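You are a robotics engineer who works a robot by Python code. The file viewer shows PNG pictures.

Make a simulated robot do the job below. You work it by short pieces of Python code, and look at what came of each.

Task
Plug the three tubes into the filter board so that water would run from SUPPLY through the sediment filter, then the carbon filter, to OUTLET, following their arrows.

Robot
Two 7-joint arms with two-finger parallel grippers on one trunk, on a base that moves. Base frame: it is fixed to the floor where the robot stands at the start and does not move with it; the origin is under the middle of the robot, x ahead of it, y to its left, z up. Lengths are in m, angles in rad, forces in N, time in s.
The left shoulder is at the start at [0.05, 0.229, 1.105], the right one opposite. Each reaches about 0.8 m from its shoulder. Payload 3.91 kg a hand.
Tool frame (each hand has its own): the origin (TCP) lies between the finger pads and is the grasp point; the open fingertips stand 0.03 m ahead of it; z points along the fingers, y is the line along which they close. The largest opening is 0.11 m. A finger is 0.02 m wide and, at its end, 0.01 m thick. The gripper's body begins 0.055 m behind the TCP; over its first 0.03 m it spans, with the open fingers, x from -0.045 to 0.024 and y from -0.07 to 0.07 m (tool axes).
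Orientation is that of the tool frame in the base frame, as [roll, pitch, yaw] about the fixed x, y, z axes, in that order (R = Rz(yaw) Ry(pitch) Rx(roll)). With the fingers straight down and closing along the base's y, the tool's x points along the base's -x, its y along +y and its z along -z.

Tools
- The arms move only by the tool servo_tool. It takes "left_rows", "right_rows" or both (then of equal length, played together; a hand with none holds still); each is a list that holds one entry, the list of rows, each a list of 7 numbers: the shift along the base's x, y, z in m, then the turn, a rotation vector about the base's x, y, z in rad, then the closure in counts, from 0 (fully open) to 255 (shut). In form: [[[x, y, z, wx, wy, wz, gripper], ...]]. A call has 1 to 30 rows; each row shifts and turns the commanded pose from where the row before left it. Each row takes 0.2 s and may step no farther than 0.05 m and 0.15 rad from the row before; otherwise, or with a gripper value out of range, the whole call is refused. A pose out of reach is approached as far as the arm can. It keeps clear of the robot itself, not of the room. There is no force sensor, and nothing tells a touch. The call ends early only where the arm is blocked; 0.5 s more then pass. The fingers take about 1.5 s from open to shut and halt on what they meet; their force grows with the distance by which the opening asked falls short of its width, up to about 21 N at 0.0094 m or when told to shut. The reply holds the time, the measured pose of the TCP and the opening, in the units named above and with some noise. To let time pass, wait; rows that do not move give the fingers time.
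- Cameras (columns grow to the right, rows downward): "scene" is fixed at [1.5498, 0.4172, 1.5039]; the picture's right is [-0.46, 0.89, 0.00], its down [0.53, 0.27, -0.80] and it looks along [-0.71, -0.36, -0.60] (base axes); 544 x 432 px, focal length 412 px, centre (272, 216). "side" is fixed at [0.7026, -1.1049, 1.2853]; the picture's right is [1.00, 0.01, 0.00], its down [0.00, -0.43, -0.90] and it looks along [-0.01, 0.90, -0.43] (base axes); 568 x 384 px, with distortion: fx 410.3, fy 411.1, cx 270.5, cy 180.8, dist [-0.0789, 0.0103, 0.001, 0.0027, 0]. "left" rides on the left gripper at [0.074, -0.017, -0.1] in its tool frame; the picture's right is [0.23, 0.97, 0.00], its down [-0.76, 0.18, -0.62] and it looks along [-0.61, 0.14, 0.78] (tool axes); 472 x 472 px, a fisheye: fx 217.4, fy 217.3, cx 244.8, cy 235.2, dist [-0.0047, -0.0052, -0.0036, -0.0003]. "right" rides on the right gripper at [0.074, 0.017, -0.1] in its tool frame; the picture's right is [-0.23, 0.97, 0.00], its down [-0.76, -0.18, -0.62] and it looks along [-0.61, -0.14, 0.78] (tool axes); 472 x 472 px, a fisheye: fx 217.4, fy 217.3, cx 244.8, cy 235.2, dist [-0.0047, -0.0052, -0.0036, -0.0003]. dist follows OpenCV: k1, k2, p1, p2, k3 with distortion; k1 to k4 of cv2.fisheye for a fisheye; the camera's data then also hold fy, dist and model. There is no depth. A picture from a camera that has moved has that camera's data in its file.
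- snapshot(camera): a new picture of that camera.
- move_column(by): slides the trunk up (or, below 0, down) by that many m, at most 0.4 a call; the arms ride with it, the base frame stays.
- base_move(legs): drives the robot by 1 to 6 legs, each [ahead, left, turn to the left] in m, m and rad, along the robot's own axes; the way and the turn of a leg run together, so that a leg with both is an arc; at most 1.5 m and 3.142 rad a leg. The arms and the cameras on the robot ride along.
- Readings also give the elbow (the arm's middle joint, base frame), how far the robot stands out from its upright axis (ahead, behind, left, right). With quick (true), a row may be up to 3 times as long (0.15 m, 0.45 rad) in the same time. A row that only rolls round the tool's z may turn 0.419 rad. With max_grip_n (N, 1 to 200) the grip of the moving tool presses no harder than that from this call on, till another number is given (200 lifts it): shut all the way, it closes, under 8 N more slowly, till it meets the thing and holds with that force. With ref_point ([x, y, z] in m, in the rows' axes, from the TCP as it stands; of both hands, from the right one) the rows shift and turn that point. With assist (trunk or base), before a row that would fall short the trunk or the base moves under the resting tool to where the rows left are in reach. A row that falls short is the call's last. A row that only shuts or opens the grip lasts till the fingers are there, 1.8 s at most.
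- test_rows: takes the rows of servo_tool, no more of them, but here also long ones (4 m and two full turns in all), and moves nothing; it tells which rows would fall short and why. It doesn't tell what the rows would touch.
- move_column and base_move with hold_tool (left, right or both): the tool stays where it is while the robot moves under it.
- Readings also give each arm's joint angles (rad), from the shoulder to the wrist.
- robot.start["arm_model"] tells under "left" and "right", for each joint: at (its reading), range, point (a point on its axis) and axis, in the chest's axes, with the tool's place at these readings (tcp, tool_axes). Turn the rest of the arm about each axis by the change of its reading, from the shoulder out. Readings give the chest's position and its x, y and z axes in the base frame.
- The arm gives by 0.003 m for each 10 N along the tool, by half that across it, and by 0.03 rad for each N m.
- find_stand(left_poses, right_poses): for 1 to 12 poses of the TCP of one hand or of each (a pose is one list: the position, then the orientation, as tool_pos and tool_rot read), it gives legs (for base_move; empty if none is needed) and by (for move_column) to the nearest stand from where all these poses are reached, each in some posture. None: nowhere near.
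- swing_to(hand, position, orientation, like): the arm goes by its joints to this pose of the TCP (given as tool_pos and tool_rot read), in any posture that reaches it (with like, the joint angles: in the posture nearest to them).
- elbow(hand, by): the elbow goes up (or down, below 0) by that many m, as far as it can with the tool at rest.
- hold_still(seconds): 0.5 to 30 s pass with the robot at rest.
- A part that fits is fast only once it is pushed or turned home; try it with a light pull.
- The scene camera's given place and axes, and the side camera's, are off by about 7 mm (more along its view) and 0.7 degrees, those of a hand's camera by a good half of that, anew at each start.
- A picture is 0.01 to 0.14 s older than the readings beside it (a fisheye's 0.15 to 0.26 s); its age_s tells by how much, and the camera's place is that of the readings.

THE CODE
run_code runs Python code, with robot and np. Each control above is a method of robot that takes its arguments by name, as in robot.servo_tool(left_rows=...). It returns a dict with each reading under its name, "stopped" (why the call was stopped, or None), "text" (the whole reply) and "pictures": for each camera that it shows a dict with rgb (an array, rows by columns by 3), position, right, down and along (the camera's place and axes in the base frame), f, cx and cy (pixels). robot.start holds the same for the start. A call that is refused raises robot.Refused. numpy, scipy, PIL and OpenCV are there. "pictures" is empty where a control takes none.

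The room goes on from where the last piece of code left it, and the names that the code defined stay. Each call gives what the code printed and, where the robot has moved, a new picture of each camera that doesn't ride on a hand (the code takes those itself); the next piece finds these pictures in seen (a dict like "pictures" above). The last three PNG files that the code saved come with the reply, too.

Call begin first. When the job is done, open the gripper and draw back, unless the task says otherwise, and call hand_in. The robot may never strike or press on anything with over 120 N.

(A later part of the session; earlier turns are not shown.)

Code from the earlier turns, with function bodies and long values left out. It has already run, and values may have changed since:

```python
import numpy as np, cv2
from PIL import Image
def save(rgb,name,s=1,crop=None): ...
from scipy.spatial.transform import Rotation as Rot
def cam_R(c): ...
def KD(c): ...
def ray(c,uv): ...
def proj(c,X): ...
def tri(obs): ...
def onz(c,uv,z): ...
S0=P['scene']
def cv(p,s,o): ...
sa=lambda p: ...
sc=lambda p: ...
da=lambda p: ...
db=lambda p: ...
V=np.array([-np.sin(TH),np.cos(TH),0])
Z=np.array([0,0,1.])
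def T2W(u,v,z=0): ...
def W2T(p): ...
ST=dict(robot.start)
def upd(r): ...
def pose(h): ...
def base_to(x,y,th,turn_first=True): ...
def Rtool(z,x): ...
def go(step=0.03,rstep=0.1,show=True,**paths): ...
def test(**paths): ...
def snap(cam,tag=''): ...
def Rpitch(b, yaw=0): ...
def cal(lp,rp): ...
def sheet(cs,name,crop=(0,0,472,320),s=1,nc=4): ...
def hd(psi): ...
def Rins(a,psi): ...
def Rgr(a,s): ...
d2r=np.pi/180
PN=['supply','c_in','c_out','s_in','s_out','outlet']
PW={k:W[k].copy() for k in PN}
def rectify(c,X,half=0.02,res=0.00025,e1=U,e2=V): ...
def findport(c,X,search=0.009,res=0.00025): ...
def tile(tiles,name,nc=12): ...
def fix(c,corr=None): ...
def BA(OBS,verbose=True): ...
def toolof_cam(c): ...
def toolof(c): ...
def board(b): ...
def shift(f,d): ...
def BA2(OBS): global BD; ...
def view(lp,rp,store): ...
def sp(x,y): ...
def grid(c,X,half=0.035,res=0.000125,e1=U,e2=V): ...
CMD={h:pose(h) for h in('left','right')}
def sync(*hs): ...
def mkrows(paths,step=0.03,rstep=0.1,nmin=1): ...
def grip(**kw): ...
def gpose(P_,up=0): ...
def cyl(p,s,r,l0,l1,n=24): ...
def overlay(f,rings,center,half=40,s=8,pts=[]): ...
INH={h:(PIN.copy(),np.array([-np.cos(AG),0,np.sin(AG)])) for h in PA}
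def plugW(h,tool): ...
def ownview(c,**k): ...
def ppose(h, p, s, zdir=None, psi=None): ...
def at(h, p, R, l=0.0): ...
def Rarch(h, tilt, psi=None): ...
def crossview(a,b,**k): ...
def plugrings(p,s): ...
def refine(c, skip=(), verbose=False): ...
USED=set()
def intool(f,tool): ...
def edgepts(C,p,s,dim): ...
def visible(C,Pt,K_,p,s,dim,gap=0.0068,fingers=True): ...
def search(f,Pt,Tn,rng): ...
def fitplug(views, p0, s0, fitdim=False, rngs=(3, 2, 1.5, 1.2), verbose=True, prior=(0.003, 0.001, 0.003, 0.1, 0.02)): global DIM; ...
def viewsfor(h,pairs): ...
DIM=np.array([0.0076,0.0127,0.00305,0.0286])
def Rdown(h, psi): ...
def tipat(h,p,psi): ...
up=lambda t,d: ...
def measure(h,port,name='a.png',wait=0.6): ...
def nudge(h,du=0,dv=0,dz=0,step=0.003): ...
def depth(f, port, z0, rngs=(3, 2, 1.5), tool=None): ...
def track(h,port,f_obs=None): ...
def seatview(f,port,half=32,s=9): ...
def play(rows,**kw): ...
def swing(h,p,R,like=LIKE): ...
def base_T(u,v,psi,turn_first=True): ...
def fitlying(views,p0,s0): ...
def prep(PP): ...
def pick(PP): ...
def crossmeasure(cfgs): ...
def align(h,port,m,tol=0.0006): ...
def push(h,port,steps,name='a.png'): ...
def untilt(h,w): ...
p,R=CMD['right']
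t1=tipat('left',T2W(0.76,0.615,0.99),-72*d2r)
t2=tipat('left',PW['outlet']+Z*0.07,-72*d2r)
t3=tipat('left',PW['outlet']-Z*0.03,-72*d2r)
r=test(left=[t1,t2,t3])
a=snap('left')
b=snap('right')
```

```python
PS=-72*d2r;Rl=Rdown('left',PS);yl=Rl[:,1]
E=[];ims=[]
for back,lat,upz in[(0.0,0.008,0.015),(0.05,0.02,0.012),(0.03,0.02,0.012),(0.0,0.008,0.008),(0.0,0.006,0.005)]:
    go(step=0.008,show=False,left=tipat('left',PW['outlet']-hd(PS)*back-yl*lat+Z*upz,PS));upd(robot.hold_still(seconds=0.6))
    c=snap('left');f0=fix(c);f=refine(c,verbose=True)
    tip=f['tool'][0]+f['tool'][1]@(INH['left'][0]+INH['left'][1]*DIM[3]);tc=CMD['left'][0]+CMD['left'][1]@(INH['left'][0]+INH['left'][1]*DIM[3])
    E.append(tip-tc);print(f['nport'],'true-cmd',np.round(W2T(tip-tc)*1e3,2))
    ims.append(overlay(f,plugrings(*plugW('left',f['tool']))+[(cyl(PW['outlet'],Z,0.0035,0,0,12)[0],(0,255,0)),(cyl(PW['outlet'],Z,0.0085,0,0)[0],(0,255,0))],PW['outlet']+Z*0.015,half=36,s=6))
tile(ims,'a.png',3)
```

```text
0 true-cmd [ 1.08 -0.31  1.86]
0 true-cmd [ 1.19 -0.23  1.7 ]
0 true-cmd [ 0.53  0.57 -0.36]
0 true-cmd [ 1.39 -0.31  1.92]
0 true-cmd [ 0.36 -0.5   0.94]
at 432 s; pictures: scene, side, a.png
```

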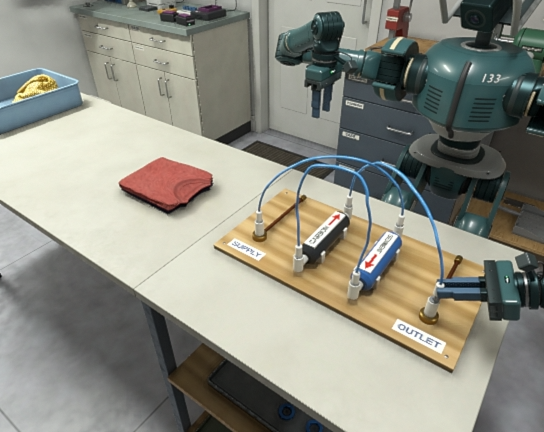

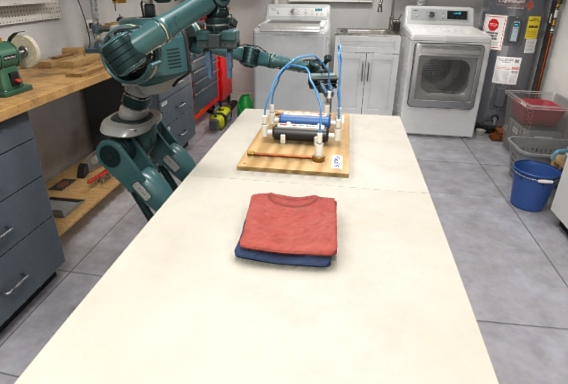

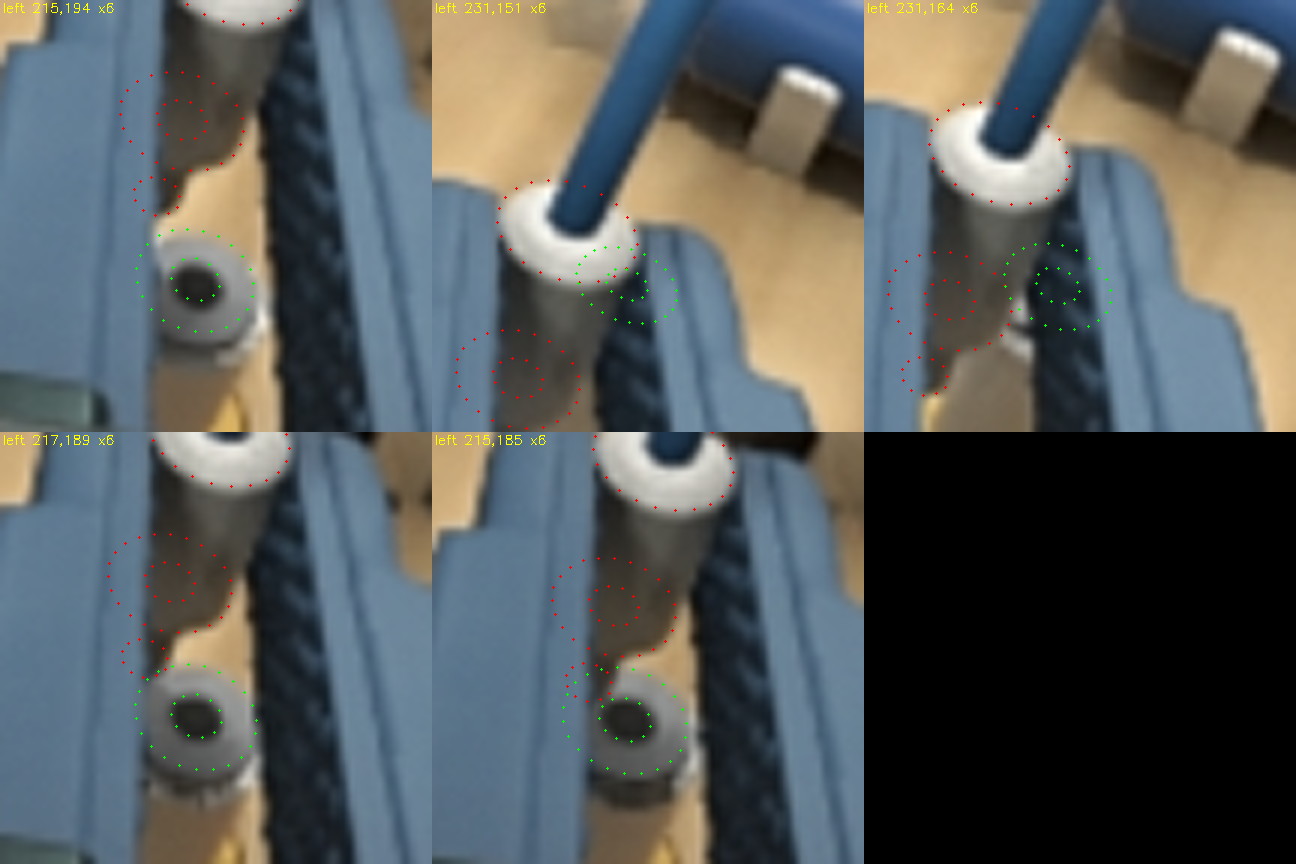

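```python
CMD['left']=(CMD['left'][0]+T2W(0.9,-0.3,1.4)*1e-3,CMD['left'][1])
go(step=0.003,show=False,left=tipat('left',PW['outlet']+Z*0.002,PS));upd(robot.hold_still(seconds=0.6))
def track1(h,port,s=6):
    f=fix(snap(h));P0,R0=f['tool'];tl_=INH[h][0]+INH[h][1]*DIM[3]
    print('cmd',np.round(W2T(CMD[h][0]+CMD[h][1]@tl_-PW[port])*1e3,1),'read',np.round(W2T(P0+R0@tl_-PW[port])*1e3,1),'rot',np.round(Rot.from_matrix(R0@CMD[h][1].T).as_rotvec(),3),ST[h+'_opening'])
    p,s_=plugW(h,f['tool'])
    return overlay(f,plugrings(p,s_)+[(cyl(PW[port],Z,0.0035,0,0,12)[0],(0,255,0)),(cyl(PW[port],Z,0.0085,0,0)[0],(0,255,0))],p+s_*0.014,half=32,s=s)
tile([track1('left','outlet',12)],'a.png',1)
```

```text
cmd [ 0. -0.  2.] read [-1.  -0.8  1.2] rot [0.002 0.004 0.   ] 0.0136
at 434 s; pictures: scene, side, a.png
```

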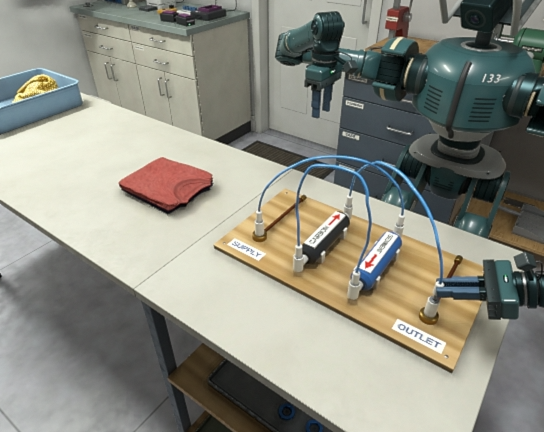

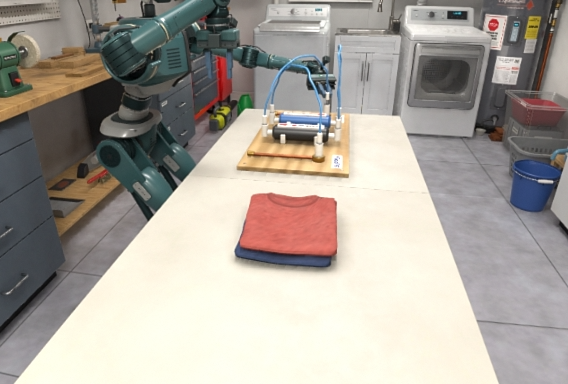

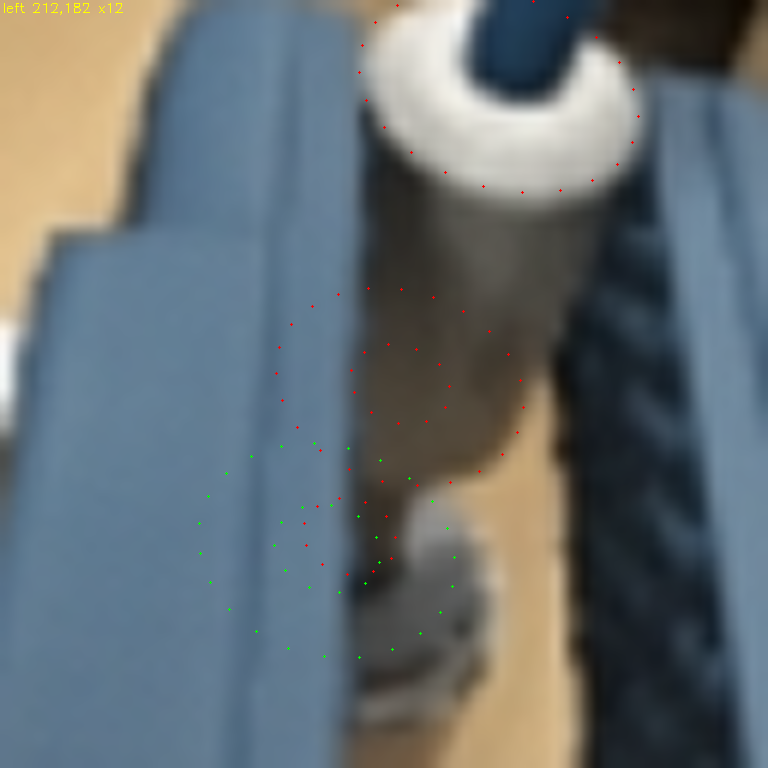

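```python
def push1(h,port,steps,name='a.png'):
    TT=[]
    for dz in steps:
        nudge(h,0,0,dz,step=0.0015);upd(robot.hold_still(seconds=0.5));TT.append(track1(h,port,7))
    tile(TT,name,len(TT))
push1('left','outlet',(-4,-3,-3,-3))
```

```text
cmd [ 0. -0. -2.] read [-0.9 -0.  -3.4] rot [0.002 0.002 0.003] 0.0136
cmd [ 0. -0. -5.] read [-1.2  0.4 -5.2] rot [-0.001  0.003  0.002] 0.0136
cmd [ 0. -0. -8.] read [-1.5  0.2 -4.8] rot [-0.005  0.001  0.003] 0.0136
cmd [  0.  -0. -11.] read [-1.6 -0.4 -8.9] rot [-0.002  0.     0.003] 0.0136
at 438 s; pictures: scene, side, a.png
```

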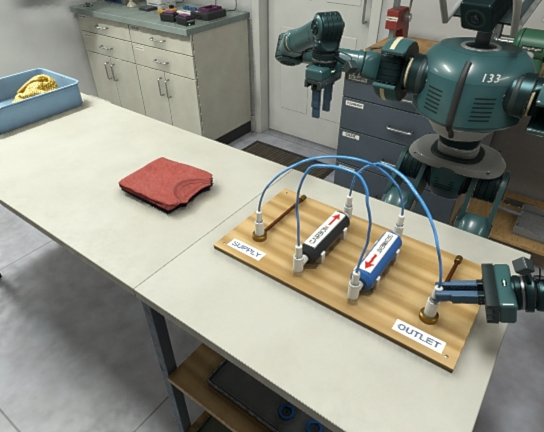

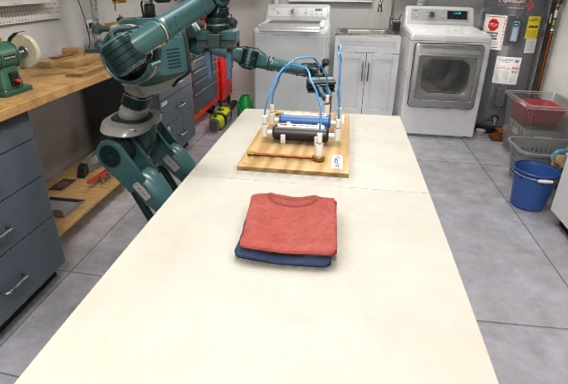

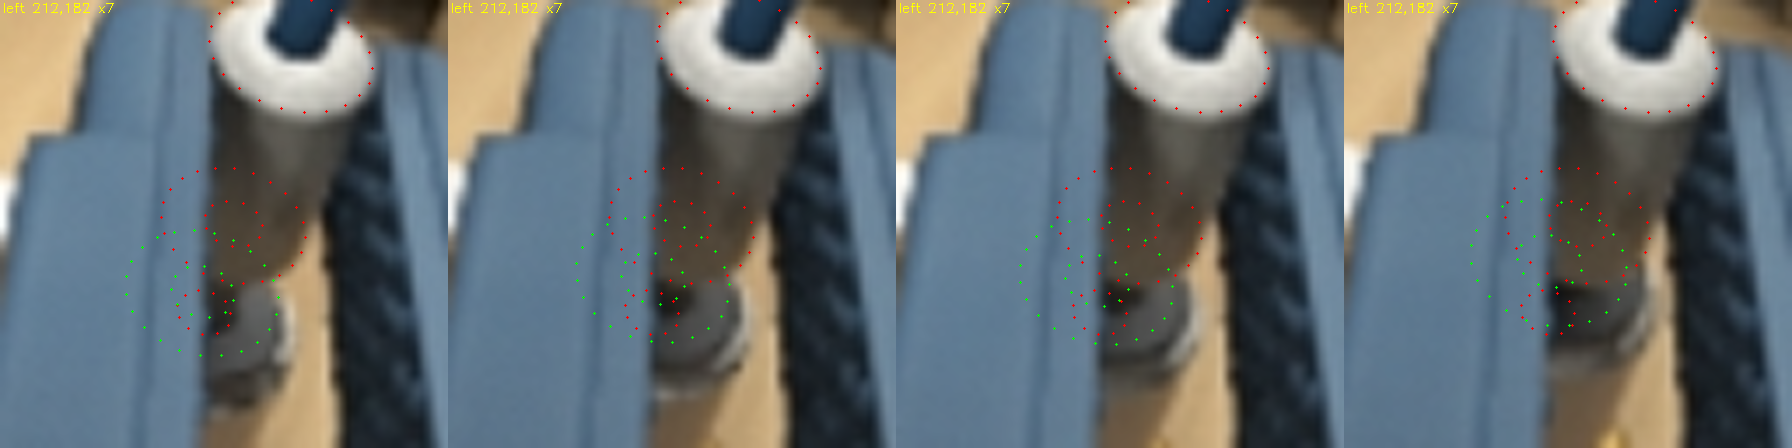

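```python
push1('left','outlet',(-3,-3,-2,-2))
```

```text
cmd [  0.  -0. -14.] read [ 0.   0.3 -9.9] rot [-0.007 -0.001  0.005] 0.0136
cmd [  0.  -0. -17.] read [ -0.8  -0.1 -11.3] rot [-0.01  -0.001 -0.   ] 0.0136
cmd [  0.  -0. -19.] read [ -0.5   0.3 -11.8] rot [-0.012 -0.003  0.002] 0.0136
cmd [  0.  -0. -21.] read [  0.1   0.3 -14.5] rot [-0.008 -0.002  0.004] 0.0136
at 443 s; pictures: scene, side, a.png
```

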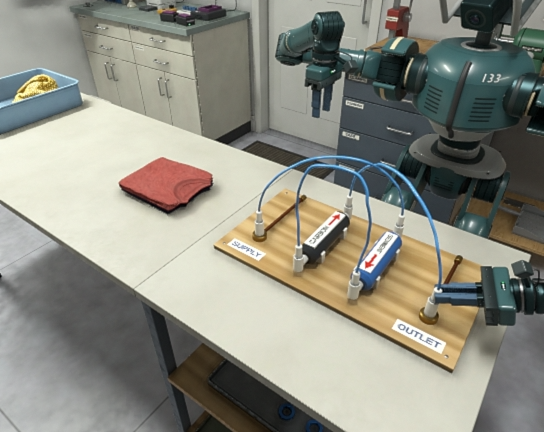

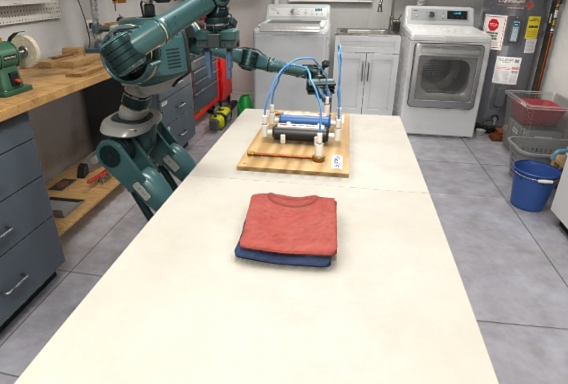

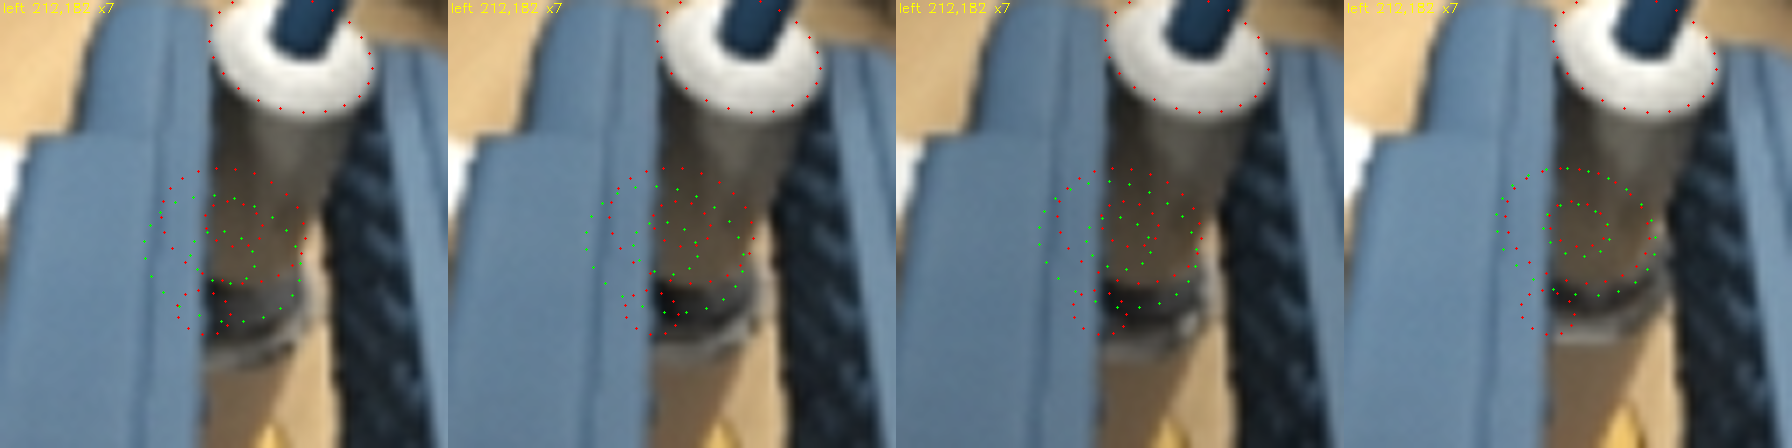

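```python
push1('left','outlet',(-1.5,-1.5,-1.2))
```

```text
cmd [  0.   -0.  -22.5] read [ -0.5   0.5 -15.2] rot [-0.01  -0.004  0.003] 0.0136
cmd [  0.  -0. -24.] read [ -0.5  -0.4 -16.1] rot [-0.012 -0.003  0.004] 0.0136
cmd [  0.   -0.  -25.2] read [ -0.5  -0.5 -16.1] rot [-0.013 -0.004  0.004] 0.0136
at 446 s; pictures: scene, side, a.png
```

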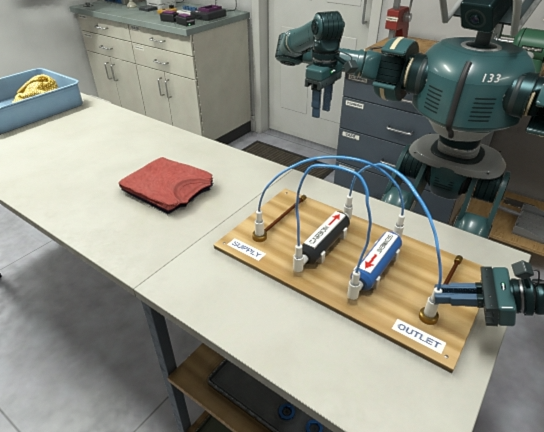

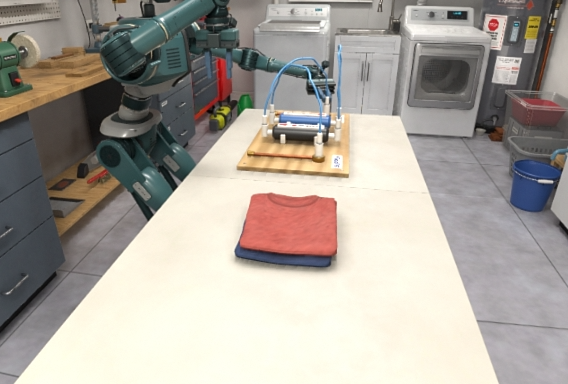

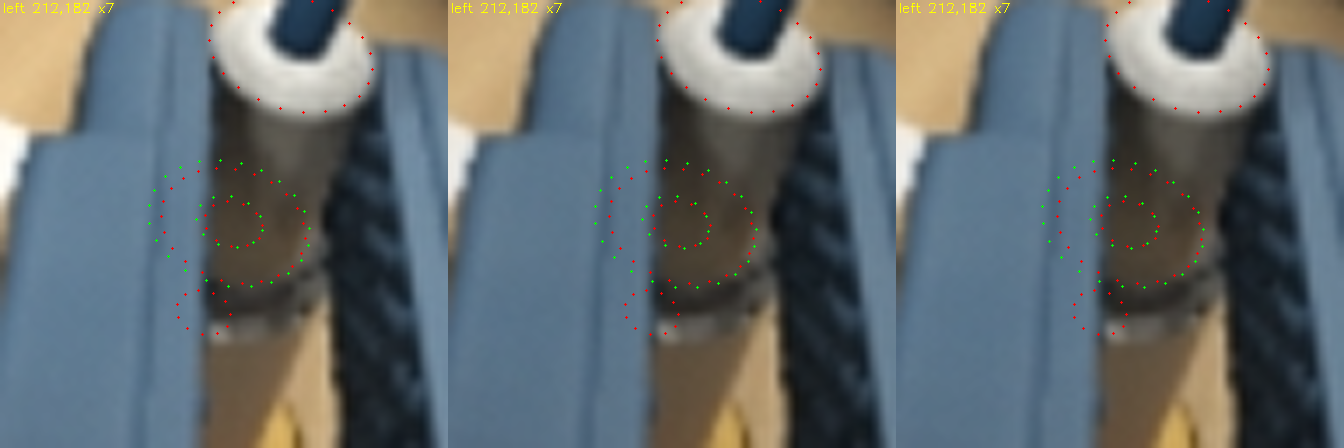

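```python
push1('left','outlet',(8.5,4.5,-4))
USED.add('outlet')
grip(left=0.045)
p,R=CMD['left']
go(step=0.01,left=(p-hd(PS)*0.035+Z*0.006,R))
upd(robot.hold_still(seconds=0.6))
a=fix(snap('left'));print(depth(a,'outlet',0.0254))
tile([seatview(a,'outlet')],'c.png',1)
p,R=CMD['left']
go(step=0.015,left=(p-hd(PS)*0.03+Z*0.08,R))
```

```text
cmd [  0.   -0.  -16.7] read [ -0.9  -0.4 -15.5] rot [-0.002 -0.     0.005] 0.0136
cmd [  0.   -0.  -12.2] read [ -0.5   0.3 -15.8] rot [0.008 0.004 0.005] 0.0136
cmd [  0.   -0.  -16.2] read [ -0.9   0.3 -15.7] rot [0.    0.002 0.004] 0.0136
{'left': 0.0448}
left T [0.8096 0.6517 0.9008] err mm [-2.6 -0.9 -0.7] rot [0.001 0.001 0.004] q [ 1.11  0.7  -1.14  0.92 -0.62  1.08 -1.55] open 0.0448
(np.float64(67.214867510241), np.float64(0.026599999999999985), np.float64(-0.0006000000000000007))
left T [0.8013 0.6807 0.9812] err mm [-1.6 -0.6 -0.3] rot [0.001 0.001 0.004] q [ 1.23  0.82 -1.13  1.04 -0.64  1.12 -1.38] open 0.0448
at 455 s; pictures: scene, side, a.png, c.png
```

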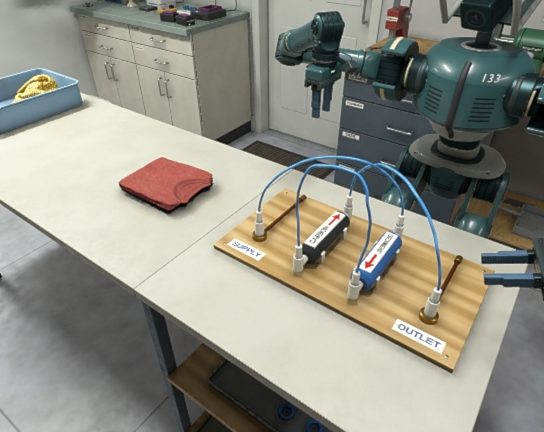

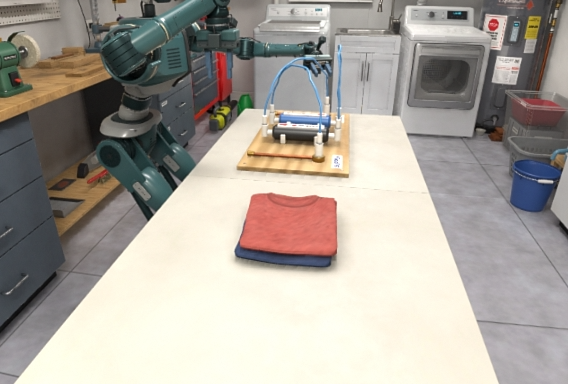

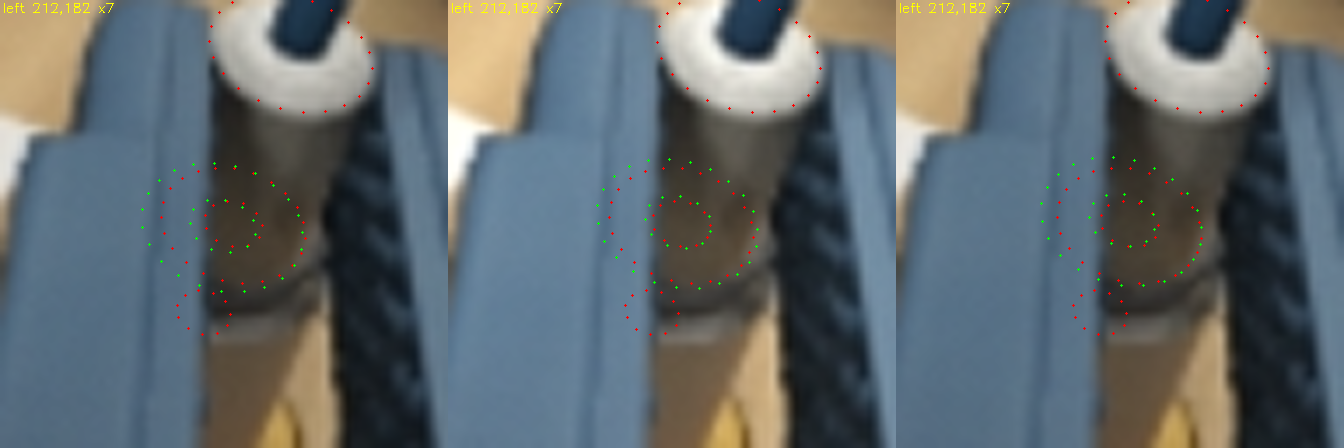

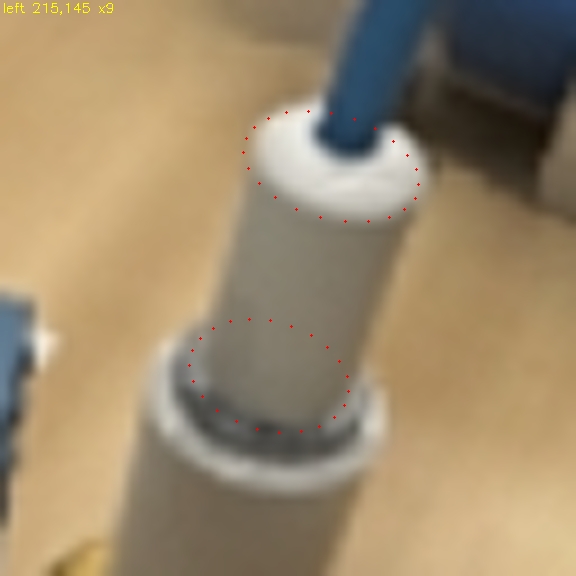

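```python
go(step=0.02,left=(T2W(0.72,0.72,1.02),Rins(22*d2r,-72*d2r)))
grip(left=0.11,right=0.11)
upd(robot.hold_still(seconds=1.5))
a=fix(snap('left'));save(a['rgb'],'a.png',3.5,(90,10,420,260))
print({k:round(depth(a,k,0.0254)[1]*1e3,1) for k in PN})
r=upd(robot.base_move(legs=[[-0.2,0,0]]));sync();print(r['stopped'])
go(step=0.03,left=(T2W(0.42,0.72,1.08),Rins(40*d2r,-72*d2r)))
upd(robot.hold_still(seconds=6))
s1=snap('scene');s2=snap('side')
save(s1['rgb'],'b.png',3.5,(200,140,510,390))
Image.fromarray(np.hstack([S0['rgb'][120:400,60:520],s1['rgb'][120:400,60:520]])).save('c.png')
print(ST['left_opening'],ST['right_opening'],W2T(pose('left')[0]),W2T(pose('right')[0]))
```

```text
left T [0.7181 0.7187 1.0198] err mm [-2.1 -0.9 -0.2] rot [ 0.002 -0.003  0.003] q [ 1.28  1.15 -1.19  1.44 -0.63  1.09 -1.23] open 0.0448
{'left': 0.1099, 'right': 0.11}
{'supply': np.float64(25.0), 'c_in': np.float64(25.2), 'c_out': np.float64(25.2), 's_in': np.float64(24.6), 's_out': np.float64(25.8), 'outlet': np.float64(25.8)}
None
left T [0.4203 0.7191 1.0788] err mm [ 0.2 -0.9 -1.2] rot [0.004 0.002 0.003] q [ 1.51  1.36 -1.16  1.82 -0.89  1.28 -0.76] open 0.1099
0.1099 0.11 [0.4205 0.719  1.0786] [0.3393 0.1506 1.079 ]
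at 469 s; pictures: scene, side, a.png, b.png, c.png
```

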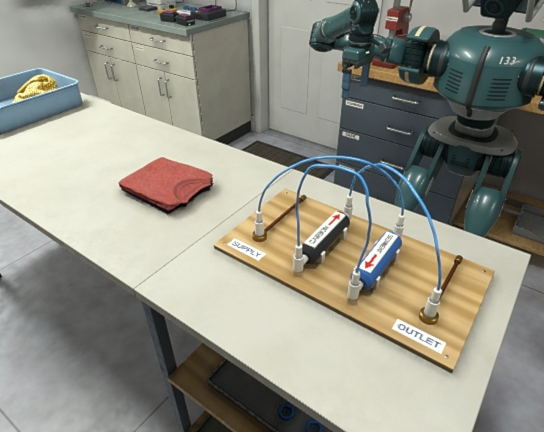

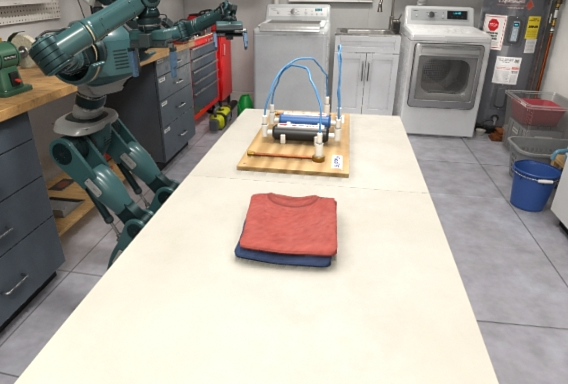

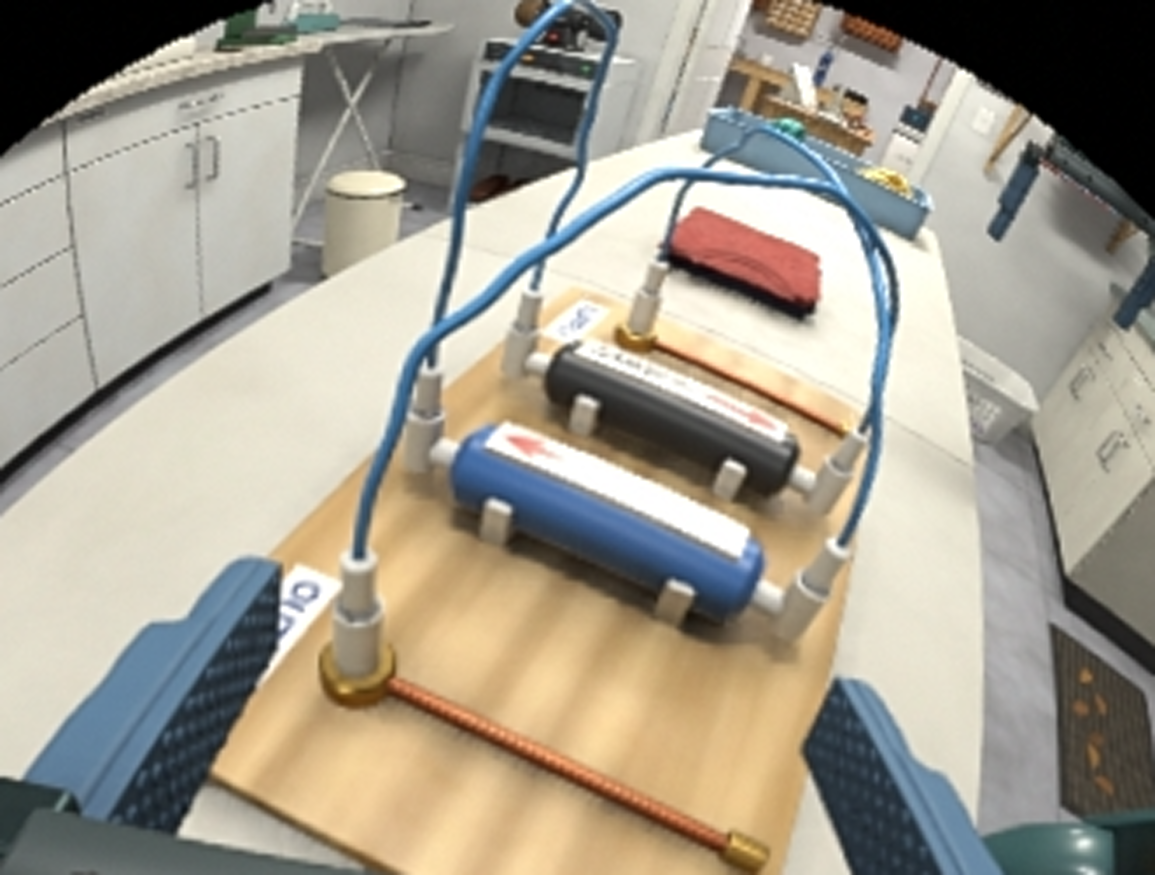

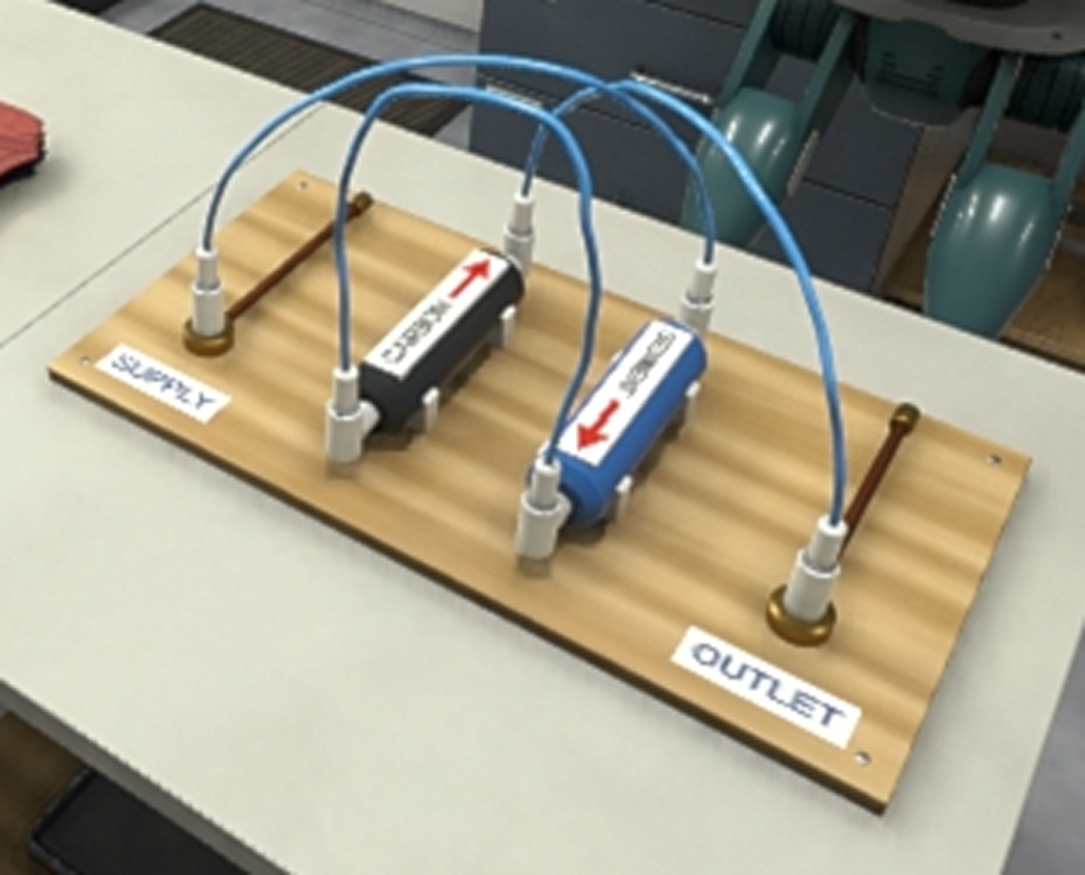

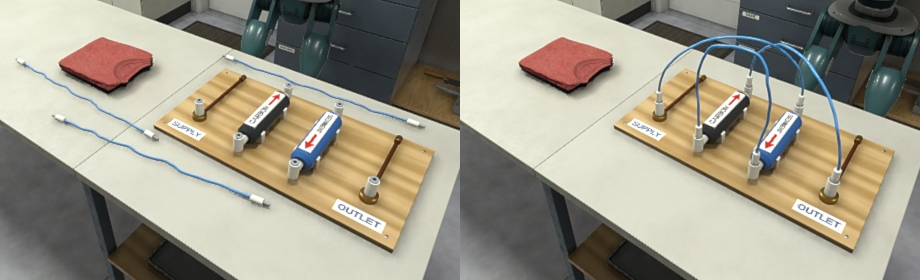

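Request:
hand_in()

```text
Handed in.
```

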